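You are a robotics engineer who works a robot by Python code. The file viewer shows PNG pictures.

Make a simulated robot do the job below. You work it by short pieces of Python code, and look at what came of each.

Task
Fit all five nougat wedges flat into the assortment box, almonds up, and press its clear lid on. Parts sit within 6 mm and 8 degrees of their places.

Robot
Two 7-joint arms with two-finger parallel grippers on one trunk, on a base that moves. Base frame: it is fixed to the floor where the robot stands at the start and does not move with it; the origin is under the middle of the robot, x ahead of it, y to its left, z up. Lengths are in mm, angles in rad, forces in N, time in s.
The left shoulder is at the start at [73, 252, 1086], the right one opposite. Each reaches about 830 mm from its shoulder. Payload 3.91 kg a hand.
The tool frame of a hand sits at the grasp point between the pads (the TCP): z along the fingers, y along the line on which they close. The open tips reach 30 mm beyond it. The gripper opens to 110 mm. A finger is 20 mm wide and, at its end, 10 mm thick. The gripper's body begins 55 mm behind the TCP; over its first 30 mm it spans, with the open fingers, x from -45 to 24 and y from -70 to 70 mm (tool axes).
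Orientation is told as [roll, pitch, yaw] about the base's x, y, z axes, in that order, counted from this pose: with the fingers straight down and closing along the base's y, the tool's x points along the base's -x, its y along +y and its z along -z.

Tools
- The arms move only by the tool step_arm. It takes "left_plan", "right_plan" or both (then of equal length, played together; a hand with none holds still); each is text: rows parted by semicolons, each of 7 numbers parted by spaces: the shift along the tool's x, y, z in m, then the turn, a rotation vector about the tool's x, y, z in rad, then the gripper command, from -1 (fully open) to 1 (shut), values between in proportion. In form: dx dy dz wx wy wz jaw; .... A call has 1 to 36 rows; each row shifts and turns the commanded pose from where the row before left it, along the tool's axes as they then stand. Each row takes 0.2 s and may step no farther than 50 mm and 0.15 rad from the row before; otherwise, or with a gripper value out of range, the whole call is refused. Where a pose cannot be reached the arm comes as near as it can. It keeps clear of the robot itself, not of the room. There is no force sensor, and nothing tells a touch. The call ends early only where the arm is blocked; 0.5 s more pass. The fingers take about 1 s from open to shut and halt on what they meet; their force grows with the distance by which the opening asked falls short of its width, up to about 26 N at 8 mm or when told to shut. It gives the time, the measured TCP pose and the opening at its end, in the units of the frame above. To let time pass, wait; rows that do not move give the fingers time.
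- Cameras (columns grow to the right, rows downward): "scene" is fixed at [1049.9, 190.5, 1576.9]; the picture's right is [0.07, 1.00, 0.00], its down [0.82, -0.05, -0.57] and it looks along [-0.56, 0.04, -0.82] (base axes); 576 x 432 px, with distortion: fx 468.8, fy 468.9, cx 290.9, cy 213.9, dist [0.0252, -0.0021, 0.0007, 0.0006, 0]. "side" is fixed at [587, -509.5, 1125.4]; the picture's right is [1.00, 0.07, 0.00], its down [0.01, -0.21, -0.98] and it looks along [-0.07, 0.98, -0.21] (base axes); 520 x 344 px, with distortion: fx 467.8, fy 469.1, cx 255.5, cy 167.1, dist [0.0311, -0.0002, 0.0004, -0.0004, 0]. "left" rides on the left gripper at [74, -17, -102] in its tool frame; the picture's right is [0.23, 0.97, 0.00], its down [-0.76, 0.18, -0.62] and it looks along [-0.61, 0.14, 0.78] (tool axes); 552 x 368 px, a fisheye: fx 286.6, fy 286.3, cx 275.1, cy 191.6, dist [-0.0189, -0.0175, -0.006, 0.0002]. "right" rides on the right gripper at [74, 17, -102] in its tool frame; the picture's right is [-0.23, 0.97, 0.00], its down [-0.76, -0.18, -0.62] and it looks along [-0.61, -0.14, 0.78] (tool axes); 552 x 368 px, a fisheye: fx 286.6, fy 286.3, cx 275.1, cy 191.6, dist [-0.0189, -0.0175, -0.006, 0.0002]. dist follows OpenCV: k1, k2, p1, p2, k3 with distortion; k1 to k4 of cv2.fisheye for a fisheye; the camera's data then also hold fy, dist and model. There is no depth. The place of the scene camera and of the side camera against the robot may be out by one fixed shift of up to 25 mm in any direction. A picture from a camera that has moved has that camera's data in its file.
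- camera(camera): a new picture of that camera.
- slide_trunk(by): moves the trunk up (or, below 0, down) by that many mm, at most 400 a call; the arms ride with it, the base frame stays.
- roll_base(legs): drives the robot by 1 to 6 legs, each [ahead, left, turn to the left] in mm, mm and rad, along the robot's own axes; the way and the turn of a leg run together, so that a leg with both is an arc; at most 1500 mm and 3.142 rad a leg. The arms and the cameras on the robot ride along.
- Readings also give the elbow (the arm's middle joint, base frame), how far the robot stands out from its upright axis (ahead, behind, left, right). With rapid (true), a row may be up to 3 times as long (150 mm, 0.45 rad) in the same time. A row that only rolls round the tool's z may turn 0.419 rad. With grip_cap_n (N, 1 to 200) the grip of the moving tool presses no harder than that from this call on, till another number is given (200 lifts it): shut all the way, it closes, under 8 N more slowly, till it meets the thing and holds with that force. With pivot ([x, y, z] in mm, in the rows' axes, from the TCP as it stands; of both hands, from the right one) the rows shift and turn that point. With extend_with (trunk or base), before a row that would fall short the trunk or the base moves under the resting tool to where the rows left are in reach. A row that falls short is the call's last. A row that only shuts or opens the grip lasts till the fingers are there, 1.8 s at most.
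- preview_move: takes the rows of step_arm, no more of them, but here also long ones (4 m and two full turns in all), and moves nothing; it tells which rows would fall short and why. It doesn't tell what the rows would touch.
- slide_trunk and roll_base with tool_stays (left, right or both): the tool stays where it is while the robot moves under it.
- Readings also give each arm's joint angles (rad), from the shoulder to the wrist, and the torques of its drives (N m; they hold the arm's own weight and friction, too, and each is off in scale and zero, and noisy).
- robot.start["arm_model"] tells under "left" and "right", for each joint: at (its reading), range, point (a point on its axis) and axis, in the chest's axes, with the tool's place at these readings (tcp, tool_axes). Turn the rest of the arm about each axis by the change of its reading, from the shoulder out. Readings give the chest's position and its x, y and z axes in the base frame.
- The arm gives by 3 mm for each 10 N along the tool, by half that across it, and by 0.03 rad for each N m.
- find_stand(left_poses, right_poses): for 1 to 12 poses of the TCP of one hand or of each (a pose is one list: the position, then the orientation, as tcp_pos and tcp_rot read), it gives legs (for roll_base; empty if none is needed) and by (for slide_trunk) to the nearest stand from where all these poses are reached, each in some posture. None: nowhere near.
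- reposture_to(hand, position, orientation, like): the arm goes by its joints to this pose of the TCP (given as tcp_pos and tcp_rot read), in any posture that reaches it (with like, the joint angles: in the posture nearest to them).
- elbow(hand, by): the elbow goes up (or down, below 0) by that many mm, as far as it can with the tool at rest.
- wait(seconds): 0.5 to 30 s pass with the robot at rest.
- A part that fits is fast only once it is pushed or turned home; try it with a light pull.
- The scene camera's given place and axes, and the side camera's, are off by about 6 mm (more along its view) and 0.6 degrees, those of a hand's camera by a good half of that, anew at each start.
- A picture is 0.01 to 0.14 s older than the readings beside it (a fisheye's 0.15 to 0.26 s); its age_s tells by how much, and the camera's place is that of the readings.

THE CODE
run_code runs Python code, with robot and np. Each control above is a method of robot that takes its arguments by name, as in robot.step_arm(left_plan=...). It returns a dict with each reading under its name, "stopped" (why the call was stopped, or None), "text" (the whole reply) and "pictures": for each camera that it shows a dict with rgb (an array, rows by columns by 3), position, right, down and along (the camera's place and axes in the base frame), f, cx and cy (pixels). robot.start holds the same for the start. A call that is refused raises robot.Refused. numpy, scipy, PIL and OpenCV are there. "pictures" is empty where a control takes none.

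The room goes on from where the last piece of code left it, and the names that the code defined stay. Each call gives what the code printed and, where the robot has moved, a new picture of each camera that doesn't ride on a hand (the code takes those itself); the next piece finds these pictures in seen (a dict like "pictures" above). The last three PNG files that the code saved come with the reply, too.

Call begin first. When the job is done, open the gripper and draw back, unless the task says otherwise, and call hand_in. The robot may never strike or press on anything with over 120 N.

Request:
begin()

```text
The code runs in /workdir/runs/start0.
time: 0.0
left_tcp_pos: [362.1, 358.6, 1084.6]
left_tcp_rot: [-0.001, 0.0, 0.002]
left_grip_width: 110.1
left_joint angles: [0.356, 1.981, 0.613, 2.143, 2.133, -1.67, 0.766]
left_joint torques: [6.61, 10.91, 7.13, -3.17, -0.06, 0.1, 0.08]
left_elbow: [125.2, 548.5, 1226.8]
right_tcp_pos: [459.6, -16.1, 1142.7]
right_tcp_rot: [0.0, 0.001, 0.0]
right_grip_width: 110.1
right_joint angles: [2.468, 0.195, -1.283, 1.466, -1.232, 1.946, -1.754]
right_joint torques: [20.28, 2.48, 8.73, -0.87, 0.32, -0.06, 0.03]
right_elbow: [380.4, -287.5, 1211.5]
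trunk travel left (down, up): [-350.0, 164.0]
robot x, y, heading: [-2.3, -0.2, 0.005]
stands out: [505.0, 306.0, 629.0, 359.0]
chest position: [55.0, -1.0, 1096.4]
chest axes: [[0.8595, 0.0, -0.5112], [0.0, 1.0, 0.0], [0.5112, 0.0, 0.8595]]
at 0 s; pictures: scene, side
```

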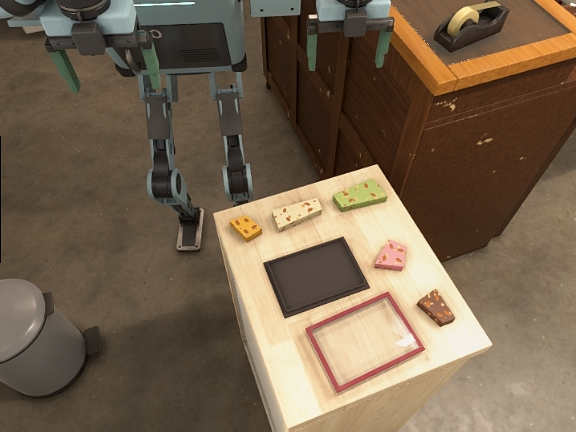

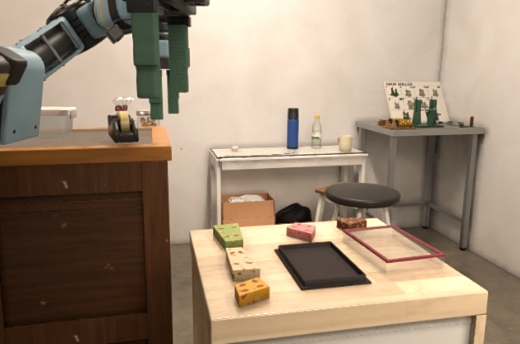

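```python
from PIL import Image
import cv2, os
print(robot.start.keys())
print(robot.start["arm_model"])
def save(p,name,scale=2,crop=None):
    im=p['rgb'] if isinstance(p,dict) else p
    if crop: im=im[crop[1]:crop[3],crop[0]:crop[2]]
    im=cv2.resize(im,None,fx=scale,fy=scale,interpolation=cv2.INTER_CUBIC)
    Image.fromarray(im).save(name)
P=robot.start['pictures']
for k,v in P.items(): print(k,{a:b for a,b in v.items() if a!='rgb'})
save(P['scene'],'a.png',4,(200,150,500,432))
save(P['side'],'b.png',4,(180,200,500,344))
r=robot.camera(camera='left'); print(r['text']); save(r['pictures']['left'],'c.png',2)
print({a:b for a,b in r['pictures']['left'].items() if a!='rgb'})
```

```text
dict_keys(['stopped', 'text', 'time', 'left_tcp_pos', 'left_tcp_rot', 'left_grip_width', 'left_joint angles', 'left_joint torques', 'left_elbow', 'right_tcp_pos', 'right_tcp_rot', 'right_grip_width', 'right_joint angles', 'right_joint torques', 'right_elbow', 'trunk travel left (down, up)', 'robot x, y, heading', 'stands out', 'chest position', 'chest axes', 'pictures', 'arm_model'])
{'left': {'at': [0.35552, 1.98095, 0.61226, 2.14309, 2.13297, -1.67028, 0.7669], 'range': [[-1.15192, 2.96706], [-0.40143, 2.56563], [-2.56563, 2.56563], [0.03491, 2.51327], [-2.86234, 2.86234], [-2.00713, 2.00713], [-3.00197, 3.00197]], 'point': [[20.0, 182.0, 0.0], [20.0, 252.0, 0.0], [6.1, 343.6, 37.3], [-8.7, 550.3, 147.8], [52.9, 502.0, 214.3], [171.1, 358.0, 308.8], [199.3, 358.0, 261.6]], 'axis': [[0.0, -1.0, 0.0], [0.9375, 0.0, 0.348], [0.1388, -0.917, -0.3739], [0.8, 0.3263, -0.5035], [-0.5659, 0.6893, -0.4524], [-0.5952, -0.7212, -0.3544], [-0.5115, -0.0002, 0.8593]], 'slides': [False, False, False, False, False, False, False], 'tcp': [268.3, 358.0, 145.6], 'tool_axes': [[-0.8593, -0.0016, -0.5115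], [-0.0014, 1.0, -0.0007], [0.5115, 0.0002, -0.8593]]}, 'right': {'at': [2.46807, 0.19513, -1.28247, 1.46625, -1.23203, 1.94534, -1.75336], 'range': [[-1.15192, 2.96706], [-0.40143, 2.56563], [-2.56563, 2.56563], [0.03491, 2.51327], [-2.86234, 2.86234], [-2.00713, 2.00713], [-3.00197, 3.00197]], 'point': [[20.0, -182.0, 0.0], [20.0, -252.0, 0.0], [81.1, -271.4, 76.6], [220.5, -288.3, 264.9], [234.9, -207.1, 326.1], [226.2, -15.9, 409.9], [254.3, -15.9, 362.6]], 'axis': [[0.0, -1.0, 0.0], [0.7816, 0.0, -0.6238], [0.6119, -0.1939, 0.7668], [-0.7837, -0.279, 0.5549], [-0.0419, 0.9151, 0.4009], [-0.8449, 0.1817, -0.5031], [0.5117, 0.0001, -0.8592]], 'slides': [False, False, False, False, False, False, False], 'tcp': [323.4, -15.9, 246.7], 'tool_axes': [[-0.8592, 0.0002, -0.5117], [0.0001, 1.0, 0.0002], [0.5117, 0.0001, -0.8592]]}}
scene {'position': array([1049.9,  190.5, 1576.9]), 'right': array([0.0653, 0.9979, 0.    ]), 'down': array([ 0.823 , -0.0539, -0.5654]), 'along': array([-0.5642,  0.0369, -0.8248]), 'f': 468.8, 'cx': 290.9, 'cy': 213.9, 'fy': 468.9, 'dist': array([ 0.0252, -0.0021,  0.0007,  0.0006,  0.    ]), 'model': 'radial', 'age_s': 0.114}
right {'position': array([ 387.6,    1.3, 1244.8]), 'right': array([2.271e-01, 9.739e-01, 7.000e-04]), 'down': array([ 0.7613, -0.1779,  0.6235]), 'along': array([ 0.6074, -0.1411, -0.7818]), 'f': 286.6, 'cx': 275.1, 'cy': 191.6, 'fy': 286.3, 'dist': array([-0.0189, -0.0175, -0.006 ,  0.0002]), 'model': 'fisheye', 'age_s': 0.24}
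left {'position': array([ 288.1,  340.1, 1185.5]), 'right': array([-2.293e-01,  9.734e-01,  2.000e-04]), 'down': array([0.7616, 0.1793, 0.6227]), 'along': array([ 0.6061,  0.143 , -0.7824]), 'f': 286.6, 'cx': 275.1, 'cy': 191.6, 'fy': 286.3, 'dist': array([-0.0189, -0.0175, -0.006 ,  0.0002]), 'model': 'fisheye', 'age_s': 0.178}
side {'position': array([ 587. , -509.5, 1125.4]), 'right': array([0.9978, 0.0669, 0.    ]), 'down': array([ 0.0138, -0.2057, -0.9785]), 'along': array([-0.0654,  0.9763, -0.2062]), 'f': 467.8, 'cx': 255.5, 'cy': 167.1, 'fy': 469.1, 'dist': array([ 0.0311, -0.0002,  0.0004, -0.0004,  0.    ]), 'model': 'radial', 'age_s': 0.118}
taken
{'position': array([ 288.1,  340.1, 1185.5]), 'right': array([-2.293e-01,  9.734e-01,  2.000e-04]), 'down': array([0.7616, 0.1793, 0.6227]), 'along': array([ 0.6061,  0.143 , -0.7824]), 'f': 286.6, 'cx': 275.1, 'cy': 191.6, 'fy': 286.3, 'dist': array([-0.0189, -0.0175, -0.006 ,  0.0002]), 'model': 'fisheye', 'age_s': 0.178}
at 0 s; pictures: a.png, b.png, c.png
```

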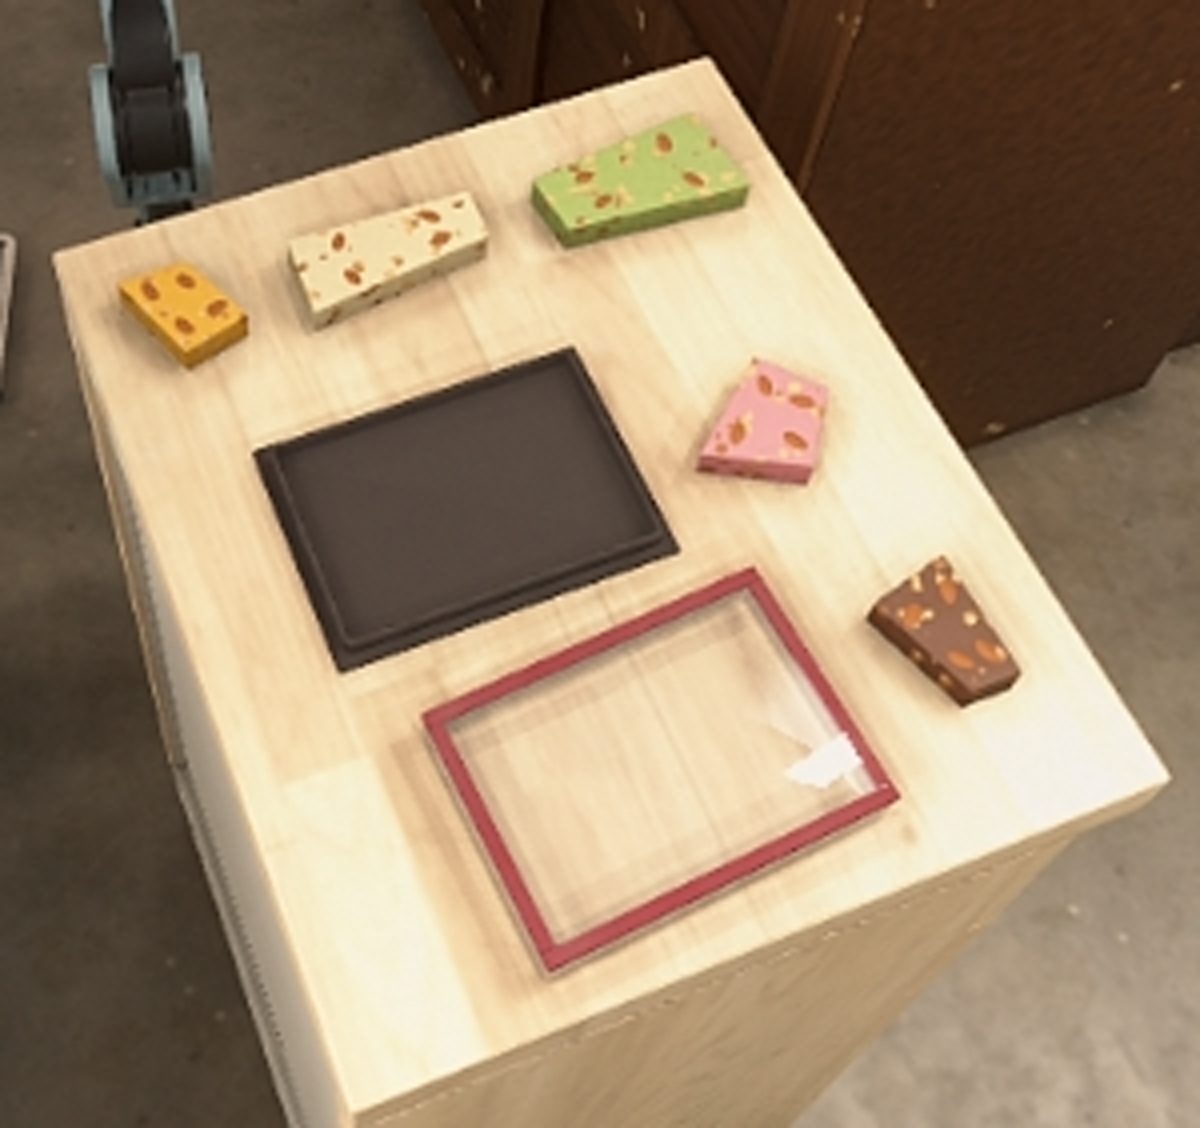

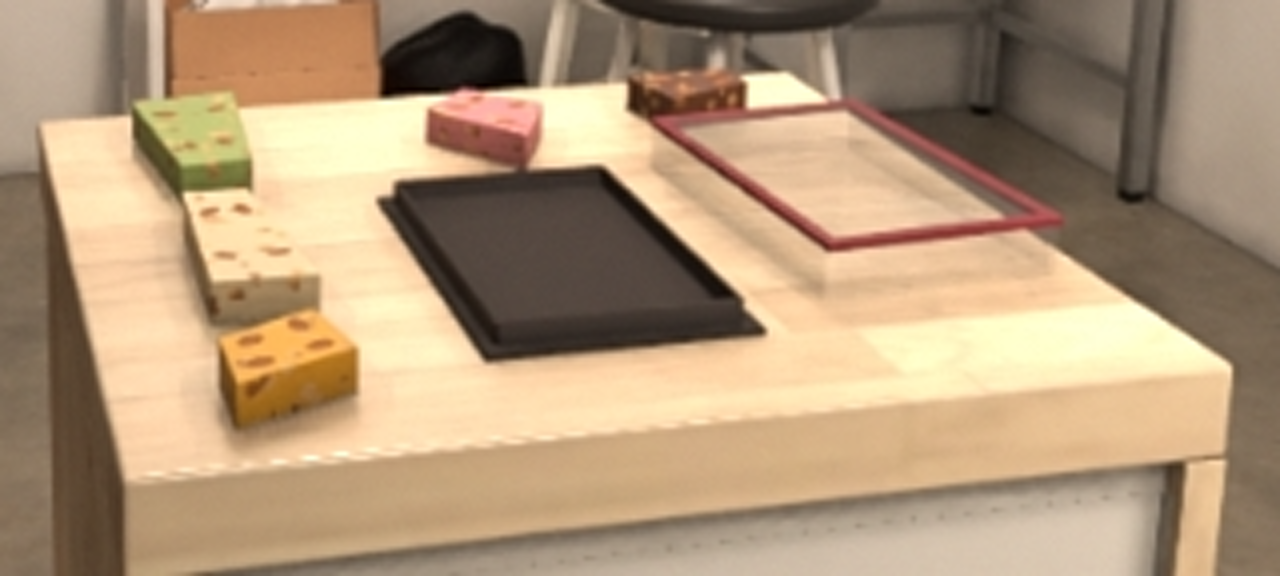

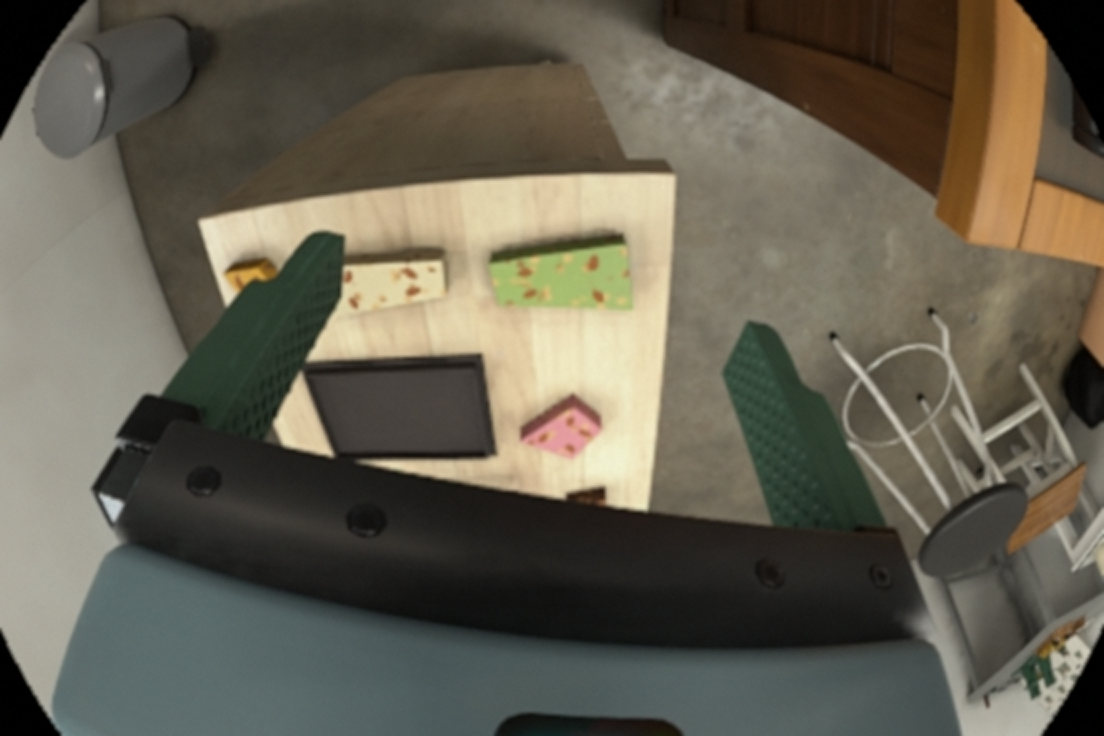

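```python
import time
from scipy.spatial.transform import Rotation as Rot
from scipy.optimize import least_squares
np.set_printoptions(precision=2,suppress=True,linewidth=150)
def Kof(p): return np.array([[p['f'],0,p['cx']],[0,p.get('fy',p['f']),p['cy']],[0,0,1.]])
def Rc(p): return np.array([p['right'],p['down'],p['along']]).T
def rays(p,uv):
    uv=np.array(uv,float).reshape(-1,1,2)
    if p['model']=='fisheye': n=cv2.fisheye.undistortPoints(uv,Kof(p),np.array(p['dist'],float))
    else: n=cv2.undistortPoints(uv,Kof(p),np.array(p['dist'],float))
    n=n.reshape(-1,2); d=np.c_[n,np.ones(len(n))]@Rc(p).T
    return d/np.linalg.norm(d,axis=1)[:,None]
def onz(p,uv,z):
    d=rays(p,uv); o=np.array(p['position'])
    return o+d*((z-o[2])/d[:,2])[:,None]
def proj(p,X):
    X=np.array(X,float).reshape(-1,3); c=(X-p['position'])@Rc(p)
    if p['model']=='fisheye':
        r=np.hypot(c[:,0],c[:,1]); th=np.arctan2(r,c[:,2]); k=p['dist']
        td=th*(1+k[0]*th**2+k[1]*th**4+k[2]*th**6+k[3]*th**8)
        return np.c_[p['f']*td*c[:,0]/np.maximum(r,1e-9)+p['cx'],p['fy']*td*c[:,1]/np.maximum(r,1e-9)+p['cy']]
    return cv2.projectPoints(c,np.zeros(3),np.zeros(3),Kof(p),np.array(p['dist'],float))[0].reshape(-1,2)
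def tri(obs):
    A=np.zeros((3,3));b=np.zeros(3)
    for p,uv in obs:
        d=rays(p,uv)[0];M=np.eye(3)-np.outer(d,d);A+=M;b+=M@p['position']
    X=np.linalg.solve(A,b)
    return X,[float(np.linalg.norm(proj(p,X)[0]-uv)) for p,uv in obs]
S=P['scene'];D=P['side'];L0=r['pictures']['left']
def sc(u,v): return np.array([200+(u+.5)/4-.5,150+(v+.5)/4-.5])
def sd(u,v): return np.array([180+(u+.5)/4-.5,200+(v+.5)/4-.5])
def lf(u,v): return np.array([(u+.5)/2-.5,(v+.5)/2-.5])
for n,o in dict(tabNR=[(S,sc(53,255)),(D,sd(126,482)),(L0,lf(200,220))],tabNL=[(S,sc(708,57)),(D,sd(40,124)),(L0,lf(676,175))],
   tabFR=[(S,sc(353,1113)),(D,sd(1231,368))],tabFL=[(S,sc(1170,778)),(D,sd(785,72))],
   trayNR=[(S,sc(253,453)),(D,sd(488,360))],trayFR=[(S,sc(342,672)),(D,sd(766,331))],trayNL=[(S,sc(573,347)),(D,sd(377,201))],
   lidNR=[(S,sc(422,718)),(D,sd(830,245))],lidFR=[(S,sc(550,970)),(D,sd(1063,217))],lidNL=[(S,sc(754,567)),(D,sd(652,119))],lidFL=[(S,sc(899,794)),(D,sd(850,101))],
   green=[(S,sc(697,113)),(D,sd(133,100)),(L0,lf(626,242))],green2=[(S,sc(748,183)),(D,sd(235,92)),(L0,lf(632,309))],
   ).items():
    print(n,*tri(o))
    if len(o)==3: print('   ',tri([o[0],o[2]]),tri(o[1:]))
```

```text
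tabNR [492.56  73.94 783.27] [3.9968101907428677, 4.939408958701005, 4.315419153035687]
    (array([496.13,  71.9 , 778.5 ]), [3.4212007156923097, 3.610090157902059]) (array([489.67,  82.43, 783.92]), [3.3287358118927877, 2.5547811864665046])
tabNL [383.71 439.85 784.85] [7.266509836371086, 1.4437302640533216, 11.99566198917992]
    (array([385.93, 439.53, 788.33]), [7.607056980635737, 11.416786021601862]) (array([383.23, 456.66, 779.75]), [2.8675731240292945, 4.0489793817023445])
tabFR [906.61 196.22 781.88] [2.0367027840958647, 2.2136398664222097]
tabFL [798.4  552.51 784.38] [0.773152166897354, 0.6188535050973947]
trayNR [616.18 165.98 788.37] [1.6816947772184134, 2.1598045528614547]
trayFR [728.39 202.03 787.42] [1.6465267573234568, 1.9286029483312719]
trayNL [568.   325.31 788.52] [1.2854568851002968, 1.3974508850059881]
lidNR [759.75 234.63 810.85] [2.1645053327052044, 2.3359851434174757]
lidFR [865.83 275.93 810.36] [1.5767288615652753, 1.5466113427218415]
lidNL [702.12 386.62 811.48] [0.9163199714809476, 0.8762490141949543]
lidFL [806.86 427.57 809.92] [0.5289610969176879, 0.478448262920521]
green [438.18 418.67 805.44] [6.292811387172015, 1.4241272240378546, 9.529835453319231]
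    (array([440.14, 418.78, 806.03]), [6.419453433619339, 9.207471499410351]) (array([437.73, 431.11, 803.43]), [2.3961042173791185, 3.3936525893717007])
green2 [488.89 437.42 807.18] [6.883721428363706, 1.5307521769261625, 10.280095134732434]
    (array([490.27, 437.09, 811.25]), [7.318258834722892, 9.578190380722862]) (array([490.5 , 452.24, 802.99]), [2.8142403435773073, 3.849607944677851])
at 0 s; pictures: none, as the robot has not moved
```

```python
print(tri([(S,np.array([437,90.])),(D,np.array([171,147.]))]))
print(onz(S,[[437,90],[576,47],[395,15]],985))
print(onz(S,[[440,262],[490,243],[325,175],[266,85]],0))
print(onz(S,[[190,250],[190,212],[200,250],[178,250]],20))
R0=np.diag([-1.,1,-1])
def Rof(rpy): return Rot.from_euler('xyz',rpy).as_matrix()@R0
def rpyof(R): return Rot.from_matrix(R@R0).as_euler('xyz')
for poses in ([[650,260,815,0,0,0.3]],[[785,330,830,0,0,0.3]],[[785,330,830,0,0,0.3],[785,330,930,0,0,1.87],[480,380,815,0,0,1.87],[530,130,815,0,0,0.3],[730,470,815,0,0,0.3]]):
    print(robot.find_stand(left_poses=poses)['text'])
print(robot.find_stand(left_poses=[[760,400,830,0,0,0.3]],right_poses=[[810,255,830,0,0,0.3]])['text'])
r=robot.camera(camera='right'); save(r['pictures']['right'],'c.png',2)
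```

```text
(array([328.79, 530.02, 945.  ]), [3.4491038065509656, 2.998684956640669])
[[383.87 506.36 985.  ]
 [279.23 810.36 985.  ]
 [143.9  473.19 985.  ]]
[[ 229.04  811.68    0.  ]
 [ 158.57 1025.37    0.  ]
 [-222.55  421.45    0.  ]
 [-819.11  187.5     0.  ]]
[[ 126.47 -135.5    20.  ]
 [ -51.02 -145.48   20.  ]
 [ 129.    -97.43   20.  ]
 [ 123.43 -181.15   20.  ]]
legs: [[75.0, 0.0, 0.0]]
by: 0.0
legs: [[225.0, -75.0, 0.0]]
by: 0.0
legs: [[150.0, 0.0, 0.0], [0.0, 0.0, -0.262]]
by: 0.0
legs: [[750.0, -150.0, 0.0], [0.0, 0.0, 1.047]]
by: 0.0
at 0 s; pictures: scene, side, c.png
```

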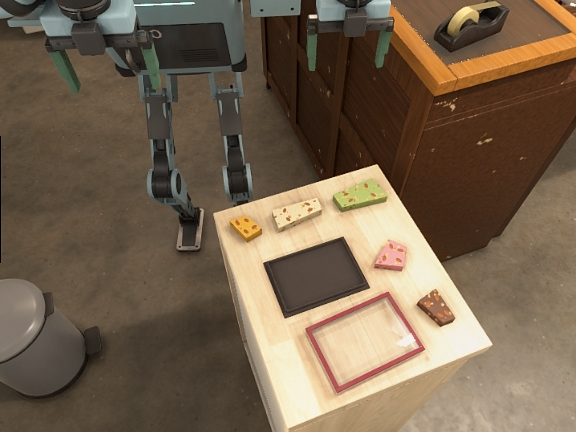

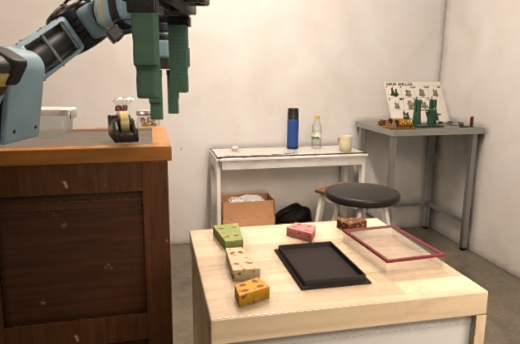

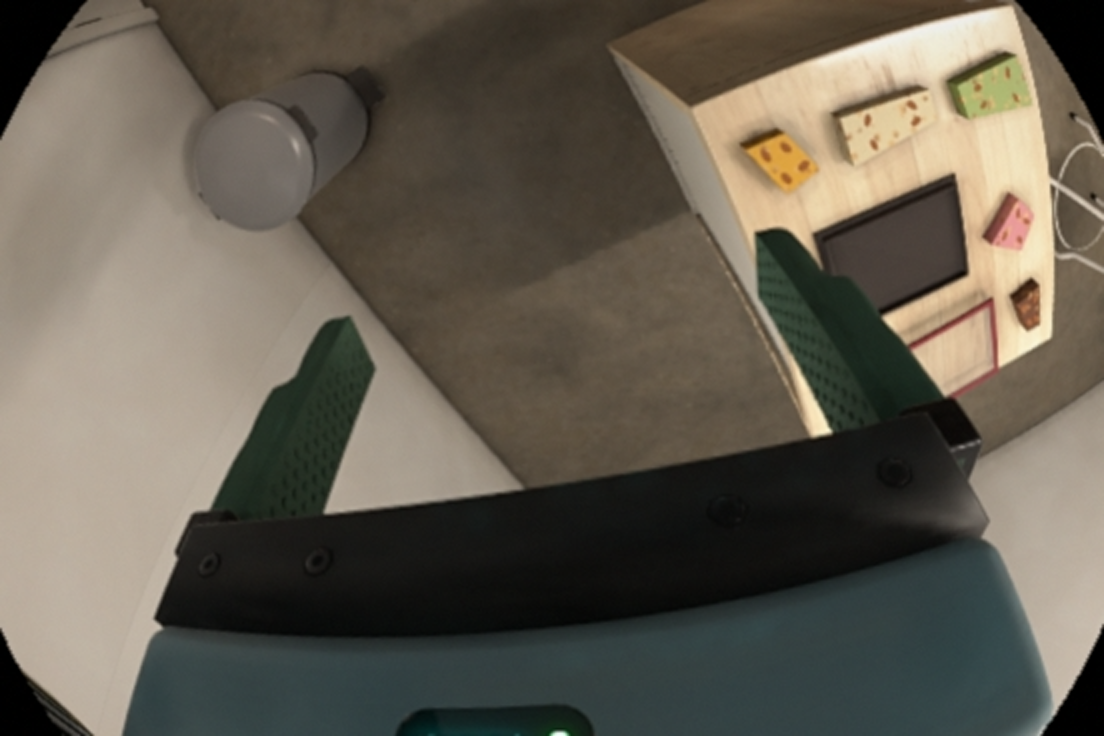

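```python
def onplane(p,uv,n,c):
    d=rays(p,uv);o=np.array(p['position']);n=np.array(n,float)
    return o+d*((c-o@n)/(d@n))[:,None]
for z in (350,400,450,500,550):
    print(z,onz(S,[[165,183],[237,181],[165,203],[237,200]],z).round(0).tolist())
print(onz(S,[[437,90],[576,47],[395,15],[470,25]],945))
save(S,'a.png',4,(90,0,330,270))
```

```text
350 [[59.0, -163.0, 350.0], [66.0, 75.0, 350.0], [142.0, -156.0, 350.0], [145.0, 75.0, 350.0]]
400 [[100.0, -149.0, 400.0], [106.0, 80.0, 400.0], [179.0, -142.0, 400.0], [182.0, 79.0, 400.0]]
450 [[140.0, -135.0, 450.0], [146.0, 84.0, 450.0], [216.0, -128.0, 450.0], [219.0, 84.0, 450.0]]
500 [[180.0, -120.0, 500.0], [187.0, 89.0, 500.0], [253.0, -114.0, 500.0], [255.0, 89.0, 500.0]]
550 [[221.0, -106.0, 550.0], [227.0, 94.0, 550.0], [290.0, -100.0, 550.0], [292.0, 94.0, 550.0]]
[[338.86 527.7  945.  ]
 [227.15 852.25 945.  ]
 [ 82.67 492.3  945.  ]
 [132.77 651.56 945.  ]]
at 0 s; pictures: a.png
```

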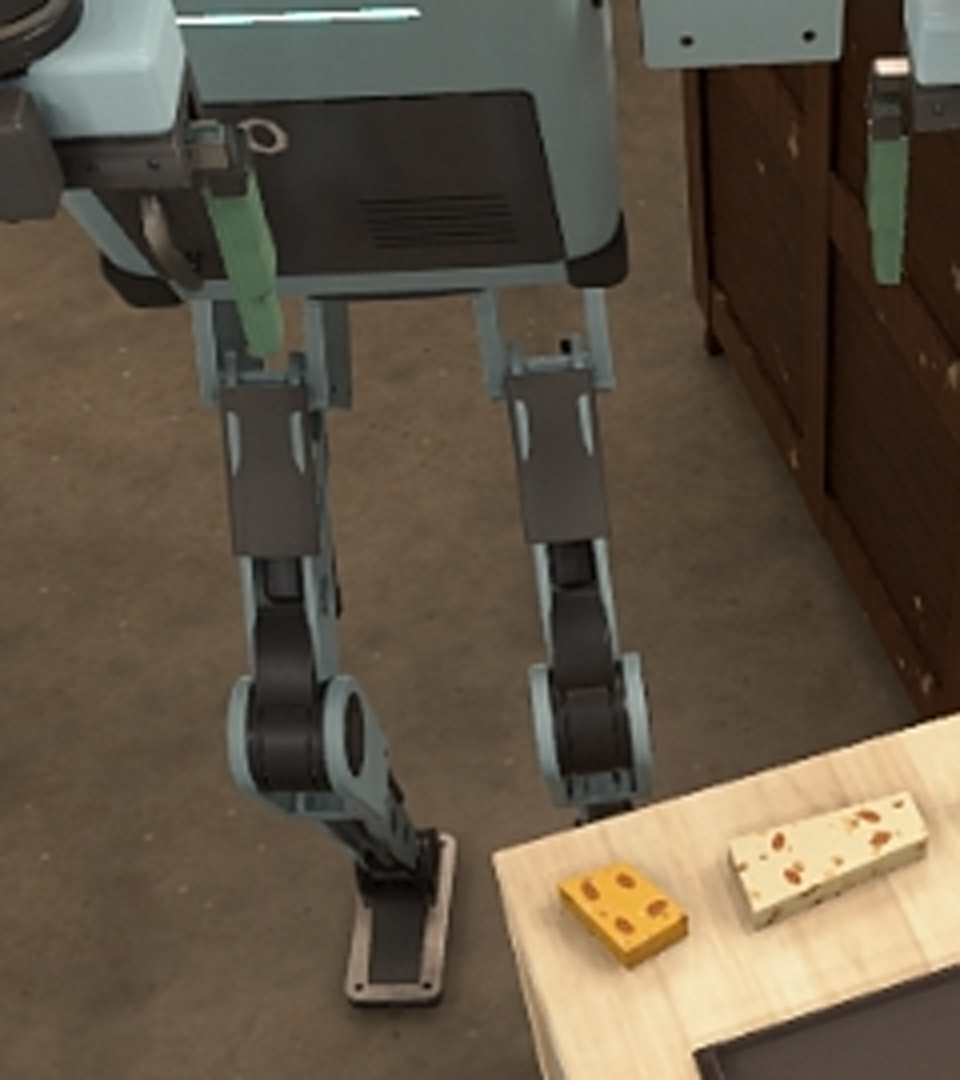

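```python
ST={}
def upd(r):
    for k,v in r.items():
        if k not in('text','pictures'): ST[k]=v
    return r
def pose(h): return np.array(ST[h+'_tcp_pos'],float),Rof(ST[h+'_tcp_rot'])
def show(h='left'):
    print('t',ST['time'],h,ST[h+'_tcp_pos'],ST[h+'_tcp_rot'],'w',ST[h+'_grip_width'],'q',ST[h+'_joint angles'],'elb',ST[h+'_elbow'],'chest',ST['chest position'],'stopped',ST['stopped'])
JAW={'left':-1.,'right':-1.}
def jaw_of(w): return float(np.clip(1-2*w/110.,-1,1))
def mkrows(p0,R0_,wps,jaw,step=40,rstep=0.13,n=None):
    rows=[];p=np.array(p0,float);R=R0_.copy()
    for (p1,R1) in wps:
        p1=np.array(p1,float);rv=Rot.from_matrix(R.T@R1).as_rotvec()
        k=n or max(1,int(np.ceil(max(np.linalg.norm(p1-p)/step,np.linalg.norm(rv)/rstep))))
        dp=(p1-p)/k;dR=Rot.from_rotvec(rv/k).as_matrix()
        for i in range(k):
            rows.append(list(R.T@dp/1000)+list(rv/k)+[jaw]);R=R@dR
        p=p1
    return rows
def txt(rows): return '; '.join(' '.join('%.6f'%x for x in r) for r in rows)
def move(h,wps,step=40,rstep=0.13,jaw=None,quiet=False,**kw):
    if jaw is not None: JAW[h]=jaw
    p,R=pose(h);rows=mkrows(p,R,wps,JAW[h],step,rstep)
    for i in range(0,len(rows),36):
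        r=upd(robot.step_arm(**{h+'_plan':txt(rows[i:i+36])},**kw))
        if r['stopped']: print('STOPPED',r['stopped']);break
    p,R=pose(h)
    if not quiet: show(h);print('   err',(p-wps[-1][0]).round(1),Rot.from_matrix(R@wps[-1][1].T).as_rotvec().round(3).tolist())
    return r
def preview(h,wps):
    p,R=pose(h);rows=mkrows(p,R,wps,JAW[h],60,0.2)
    return robot.preview_move(**{h+'_plan':txt(rows)})['text']
def grip(h,w=None,jaw=None,**kw):
    JAW[h]=jaw_of(w) if jaw is None else jaw
    r=upd(robot.step_arm(**{h+'_plan':txt([[0]*6+[JAW[h]]]*2)},**kw));print('grip',ST[h+'_grip_width'],r['stopped']);return r
def cam(c):
    return robot.camera(camera=c)['pictures'][c]
r=upd(robot.roll_base(legs=[[222,-37,0],[0,0,0.28]]));print(r['text'])
```

```text
time: 2.7
left_tcp_pos: [466.5, 409.0, 1084.4]
left_tcp_rot: [-0.001, -0.001, 0.284]
left_grip_width: 110.1
left_joint angles: [0.356, 1.981, 0.613, 2.143, 2.133, -1.67, 0.766]
left_joint torques: [6.14, 11.55, 7.09, -3.38, 0.0, 0.07, 0.07]
left_elbow: [185.4, 524.3, 1229.6]
right_tcp_pos: [666.8, 76.5, 1143.2]
right_tcp_rot: [0.0, 0.0, 0.28]
right_grip_width: 110.1
right_joint angles: [2.468, 0.195, -1.283, 1.466, -1.232, 1.946, -1.754]
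right_joint torques: [19.22, 2.7, 7.44, -0.2, 0.28, -0.14, -0.06]
right_elbow: [667.7, -205.6, 1211.5]
trunk travel left (down, up): [-350.0, 164.0]
robot x, y, heading: [220.9, -34.4, 0.281]
stands out: [505.0, 306.0, 629.0, 359.0]
chest position: [274.3, -20.6, 1096.5]
chest axes: [[0.8252, 0.2404, -0.5112], [-0.2796, 0.9601, 0.0002], [0.4908, 0.1428, 0.8595]]
at 3 s; pictures: scene, side
```

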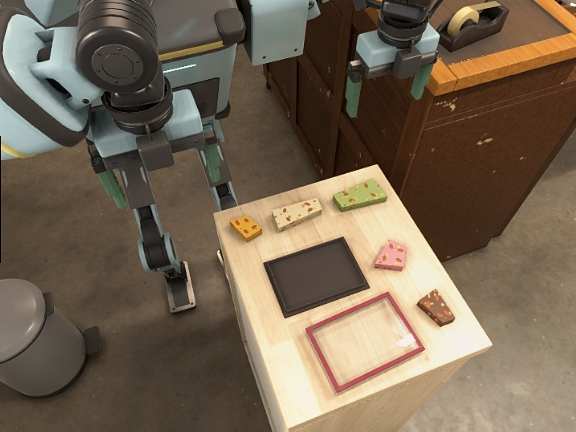

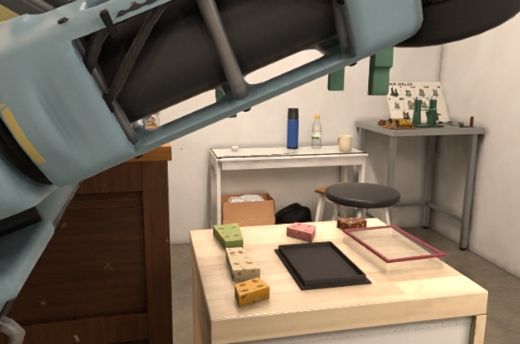

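```python
TH=0.29
U=np.array([np.cos(TH),np.sin(TH),0]);V=np.array([-np.sin(TH),np.cos(TH),0])
def Rd(yaw,pitch=0,roll=0): return Rof([roll,pitch,yaw])
print(preview('right',[([620,-90,1160],Rd(0.28))]))
print(preview('right',[([560,-220,1200],Rd(0.28)),([450,-380,1200],Rd(0.0))]))
print(preview('left',[([560,380,1000],Rd(TH)),([650,265,920],Rd(TH)),([780,330,920],Rd(TH))]))
```

```text
every row is in reach
right hand would fall short: row 3, 4, 5, 6, 7, 8, 9, 10 (row 3: the arm would meet the robot's body; short by 37.0 mm and 0.0 rad; another posture of the arm reaches the last pose; with extend_with the robot looks for a place from which the rows are in reach)
left hand would fall short: row 8, 9 (row 8: joint 2 at its end (1 is at the shoulder); short by 12.0 mm and 0.0 rad; another posture of the arm reaches the last pose; with extend_with the robot looks for a place from which the rows are in reach)
at 3 s; pictures: scene, side
```

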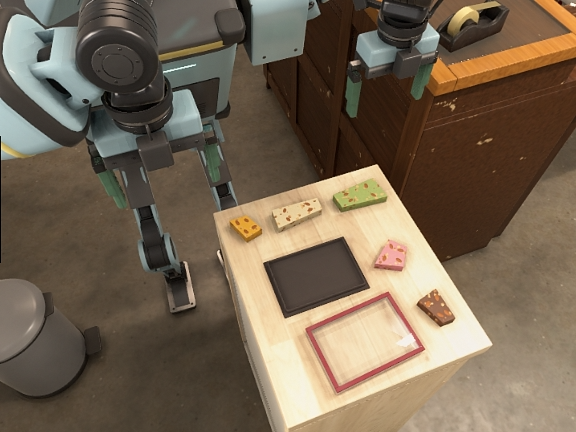

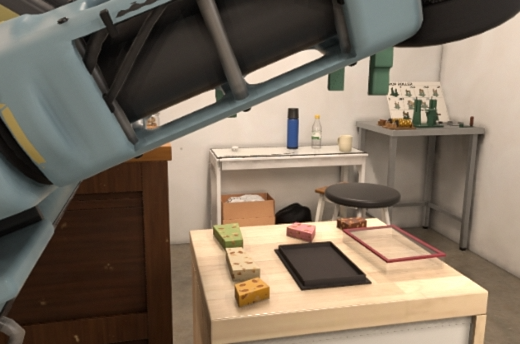

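```python
AM=robot.start['arm_model']
def chest(): return np.array(ST['chest position'],float),np.array(ST['chest axes'],float).T
def fk(h,q,ch=None,pts=False):
    m=AM[h];c,C=ch or chest();R=np.eye(3);t=np.zeros(3);out=[]
    for i in range(7):
        a=np.array(m['axis'][i]);a=a/np.linalg.norm(a);p=np.array(m['point'][i])
        out.append(c+C@(R@p+t))
        Ri=Rot.from_rotvec(a*(q[i]-m['at'][i])).as_matrix()
        t=R@(p-Ri@p)+t;R=R@Ri
    P_=c+C@(R@np.array(m['tcp'])+t);RR=C@R@np.array(m['tool_axes']).T
    return (P_,RR,out) if pts else (P_,RR)
for h in('left','right'):
    p,R=fk(h,ST[h+'_joint angles']);print(p,ST[h+'_tcp_pos'],rpyof(R))
def ik(h,p,R,q0,ch=None,w=1e-3):
    rg=np.array(AM[h]['range']);q0=np.clip(q0,rg[:,0]+.03,rg[:,1]-.03)
    def f(q):
        a,B=fk(h,q,ch);return np.r_[(a-p)/100,Rot.from_matrix(B@R.T).as_rotvec(),w*(q-q0)]
    s=least_squares(f,q0,bounds=(rg[:,0]+.02,rg[:,1]-.02),max_nfev=60)
    return s.x,np.linalg.norm(s.fun[:6])
def margin(h,q):
    rg=np.array(AM[h]['range']);return np.minimum(q-rg[:,0],rg[:,1]-q).min()
rng=np.random.default_rng(0)
def postures(h,p,R,n=25):
    rg=np.array(AM[h]['range']);res=[]
    for i in range(n):
        q,e=ik(h,np.array(p,float),R,rng.uniform(rg[:,0],rg[:,1]))
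        if e<2e-3: res.append((margin(h,q),q,fk(h,q,pts=True)[2][3]))
    res.sort(key=lambda x:-x[0]);return res
t=time.time()
for m,q,e in postures('left',[650,265,850],Rd(TH)): print(round(m,2),q,e.round(0))
print(time.time()-t)
```

```text
[ 467.18  408.32 1084.91] [466.5, 409.0, 1084.4] [ 0.   -0.    0.28]
[ 666.78   77.   1143.04] [666.8, 76.5, 1143.2] [-0.   -0.    0.28]
0.65 [ 2.2   0.66 -1.83  1.85 -1.55  1.36 -1.96] [ 438.  479. 1105.]
0.63 [ 2.18  0.67 -1.8   1.85 -1.57  1.38 -1.96] [ 437.  480. 1099.]
0.29 [ 1.77  0.66 -1.28  1.85 -1.8   1.72 -2.  ] [ 427.  475. 1002.]
0.22 [ 1.7   0.64 -1.18  1.85 -1.86  1.79 -2.02] [426. 469. 983.]
0.15 [ 1.62  0.61 -1.08  1.85  1.23 -1.86  1.1 ] [424. 461. 963.]
0.13 [ 2.64  0.42 -2.44  1.85 -1.17  0.89 -2.07] [ 456.  419. 1224.]
0.13 [ 1.59  0.6  -1.04  1.85  1.21 -1.88  1.09] [424. 457. 956.]
0.1 [-0.98  2.47  1.36  1.85  1.56 -1.39  1.18] [ 436.  481. 1095.]
0.03 [ 1.49  0.54 -0.91  1.85  1.12 -1.98  1.04] [422. 442. 930.]
0.02 [-0.74  2.54  1.05  1.85 -1.42  1.17 -1.98] [ 444.  464. 1155.]
0.02 [ 1.49  0.53 -0.89  1.85 -2.03  1.99 -2.1 ] [422. 440. 928.]
0.02 [ 1.49  0.53 -0.89  1.85  1.11 -1.99  1.04] [422. 440. 928.]
6.1833131313323975
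at 3 s; pictures: none, as the robot has not moved
```

```python
move('right',[([640,-90,1160],Rd(0.28))])
q,e=ik('left',np.array([560,300,1020.]),Rd(TH),np.array([2.2,0.66,-1.83,1.85,1.59,-1.36,1.18]));print(q,e,fk('left',q,pts=True)[2][3])
r=upd(robot.reposture_to(hand='left',position=[560,300,1020],orientation=[0,0,TH],like=list(q)));print(r['text'])
p=cam('left');save(p,'a.png',2)
```

```text
t 4.2 right [640.3, -91.3, 1160.9] [0.002, -0.003, 0.284] w 110.1 q [2.632, 0.696, -1.358, 1.911, -0.976, 1.915, -1.775] elb [638.6, -377.4, 1230.8] chest [273.1, -21.4, 1097.7] stopped None
   err [ 0.3 -1.3  0.9] [0.003, -0.002, 0.004]
[ 2.51  0.93 -1.65  2.11  1.9  -1.66  1.19] 3.59578556446333e-06 [ 348.03  521.37 1173.48]
time: 9.4
left_tcp_pos: [559.8, 299.8, 1019.7]
left_tcp_rot: [-0.003, 0.004, 0.291]
left_grip_width: 110.1
left_joint angles: [2.508, 0.925, -1.627, 2.1, 1.915, -1.674, 1.194]
left_joint torques: [11.6, -2.26, 8.06, -1.66, -0.09, 0.18, 0.04]
left_elbow: [346.9, 522.3, 1165.3]
right_tcp_pos: [639.2, -90.8, 1161.2]
right_tcp_rot: [-0.001, 0.0, 0.283]
right_grip_width: 110.1
right_joint angles: [2.658, 0.693, -1.375, 1.899, -0.963, 1.913, -1.782]
right_joint torques: [15.44, -0.79, 6.49, -2.35, 0.21, -0.09, -0.03]
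right_elbow: [637.5, -377.1, 1230.1]
trunk travel left (down, up): [-350.0, 164.0]
robot x, y, heading: [220.8, -34.3, 0.282]
stands out: [470.0, 307.0, 565.0, 510.0]
chest position: [274.1, -20.9, 1093.5]
chest axes: [[0.8235, 0.2401, -0.5141], [-0.2799, 0.96, -0.0001], [0.4935, 0.144, 0.8578]]
at 9 s; pictures: scene, side, a.png
```

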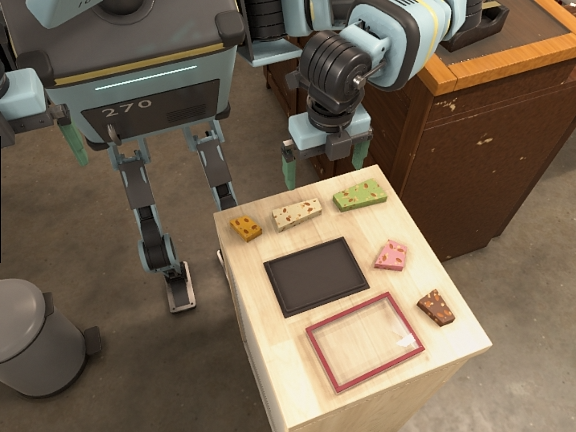

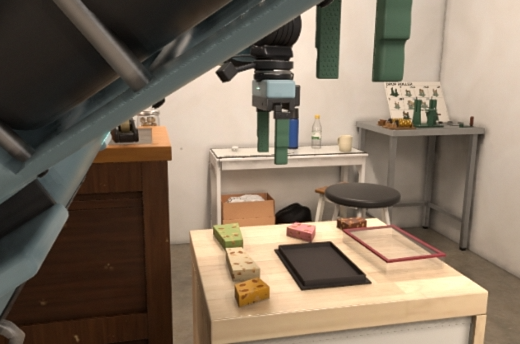

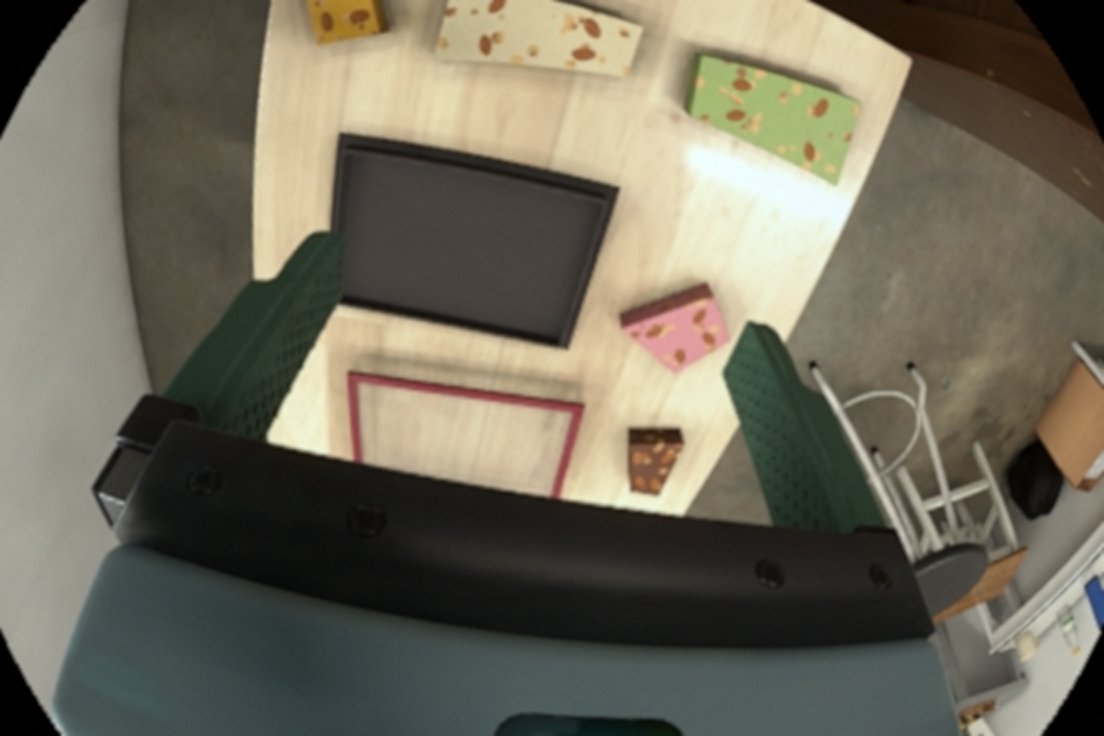

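```python
VIEWS={}
def view(name,h='left',out=None,scale=2):
    upd(robot.wait(seconds=0.5))
    p=cam(h);p['tcp']=pose(h);p['q']=ST[h+'_joint angles'];VIEWS[name]=p
    if out: save(p,out,scale)
    return p
view('v0')
move('left',[([630,255,900],Rd(TH))]);view('tray1',out='a.png')
move('left',[([760,320,890],Rd(TH))]);view('lid1',out='b.png')
```

```text
t 11.2 left [627.7, 256.8, 899.8] [0.004, -0.002, 0.295] w 110.1 q [2.279, 0.698, -1.768, 1.95, 1.656, -1.445, 1.241] elb [425.8, 486.2, 1125.0] chest [272.5, -20.6, 1095.6] stopped None
   err [-2.3  1.8 -0.2] [0.004, -0.001, 0.005]
t 12.9 left [759.3, 318.2, 891.1] [0.001, -0.001, 0.291] w 110.1 q [2.175, 0.492, -1.723, 1.283, 1.663, -1.478, 0.791] elb [476.3, 437.0, 1106.2] chest [273.1, -21.1, 1100.1] stopped None
   err [-0.7 -1.8  1.1] [0.001, -0.001, 0.001]
at 13 s; pictures: scene, side, a.png, b.png
```

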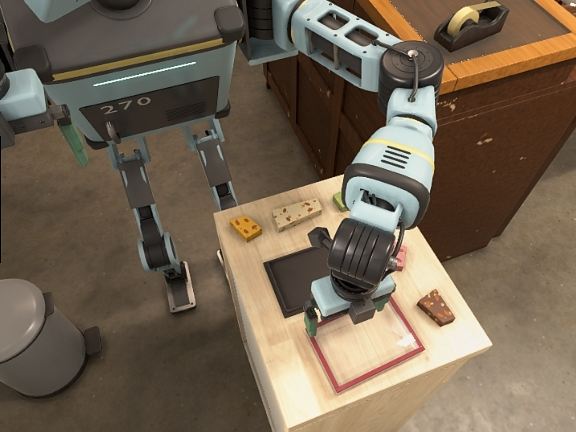

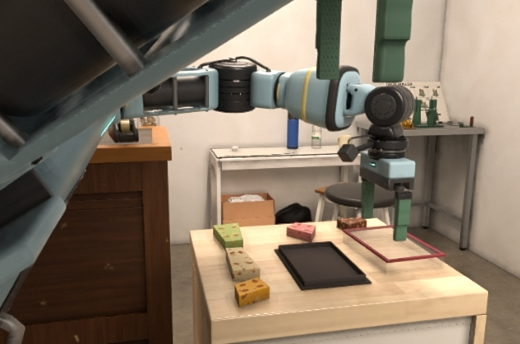

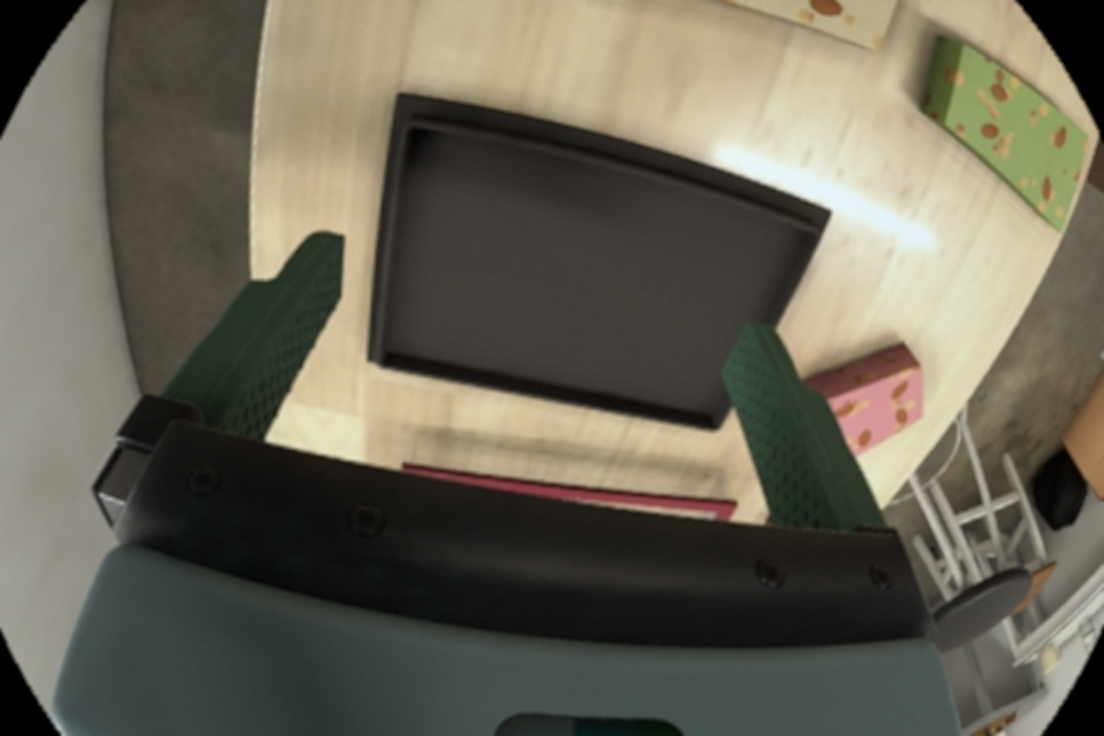

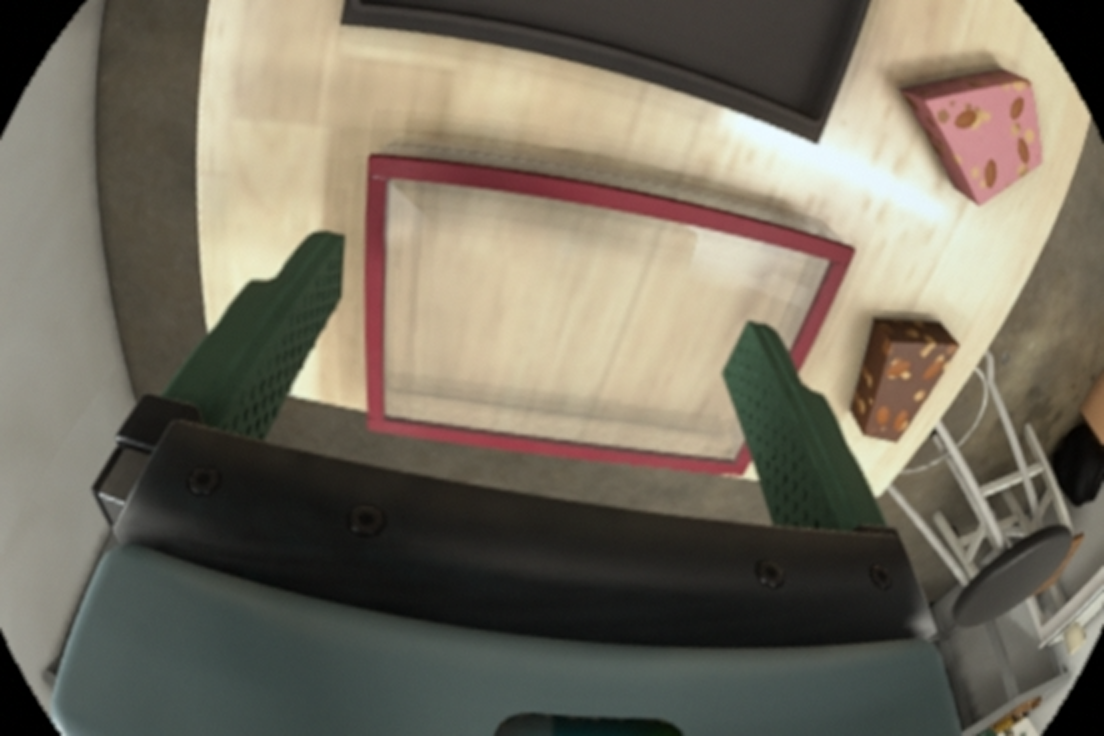

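```python
S0=P['scene']
C={'orange':onz(S0,[246,227],805)[0],'white':onz(S0,[296,212],805)[0],'green':onz(S0,[360,193],805)[0],'pink':onz(S0,[391,255],805)[0],'brown':onz(S0,[436,305],805)[0]}
print(C)
def above(c,z,yaw,fw=20): return (np.array([c[0]+fw*np.cos(yaw),c[1]+fw*np.sin(yaw),z]),Rd(yaw))
print(preview('left',[above(C[k],885,TH) for k in ['brown','pink','green','white','orange']]))
move('left',[above(C['brown'],885,TH)]);view('brown1',out='a.png')
move('left',[above(C['pink'],885,TH)]);view('pink1',out='b.png')
```

```text
{'orange': array([547.17, 135.25, 805.  ]), 'white': array([517.95, 235.52, 805.  ]), 'green': array([479.13, 370.32, 805.  ]), 'pink': array([627.6, 406.7, 805. ]), 'brown': array([731.87, 466.52, 805.  ])}
every row is in reach
t 14.6 left [751.6, 470.8, 886.2] [-0.001, -0.001, 0.291] w 110.1 q [2.15, 0.635, -1.719, 1.03, 1.665, -1.487, 0.394] elb [443.8, 472.2, 1100.1] chest [273.0, -21.1, 1100.1] stopped None
   err [ 0.6 -1.4  1.2] [-0.001, -0.001, 0.001]
t 16.2 left [648.7, 415.6, 885.1] [0.001, -0.003, 0.291] w 110.1 q [2.211, 0.929, -1.768, 1.696, 1.618, -1.454, 0.768] elb [362.3, 527.8, 1110.9] chest [273.4, -21.0, 1100.6] stopped None
   err [1.9 3.2 0.1] [0.002, -0.003, 0.001]
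at 17 s; pictures: scene, side, a.png, b.png
```

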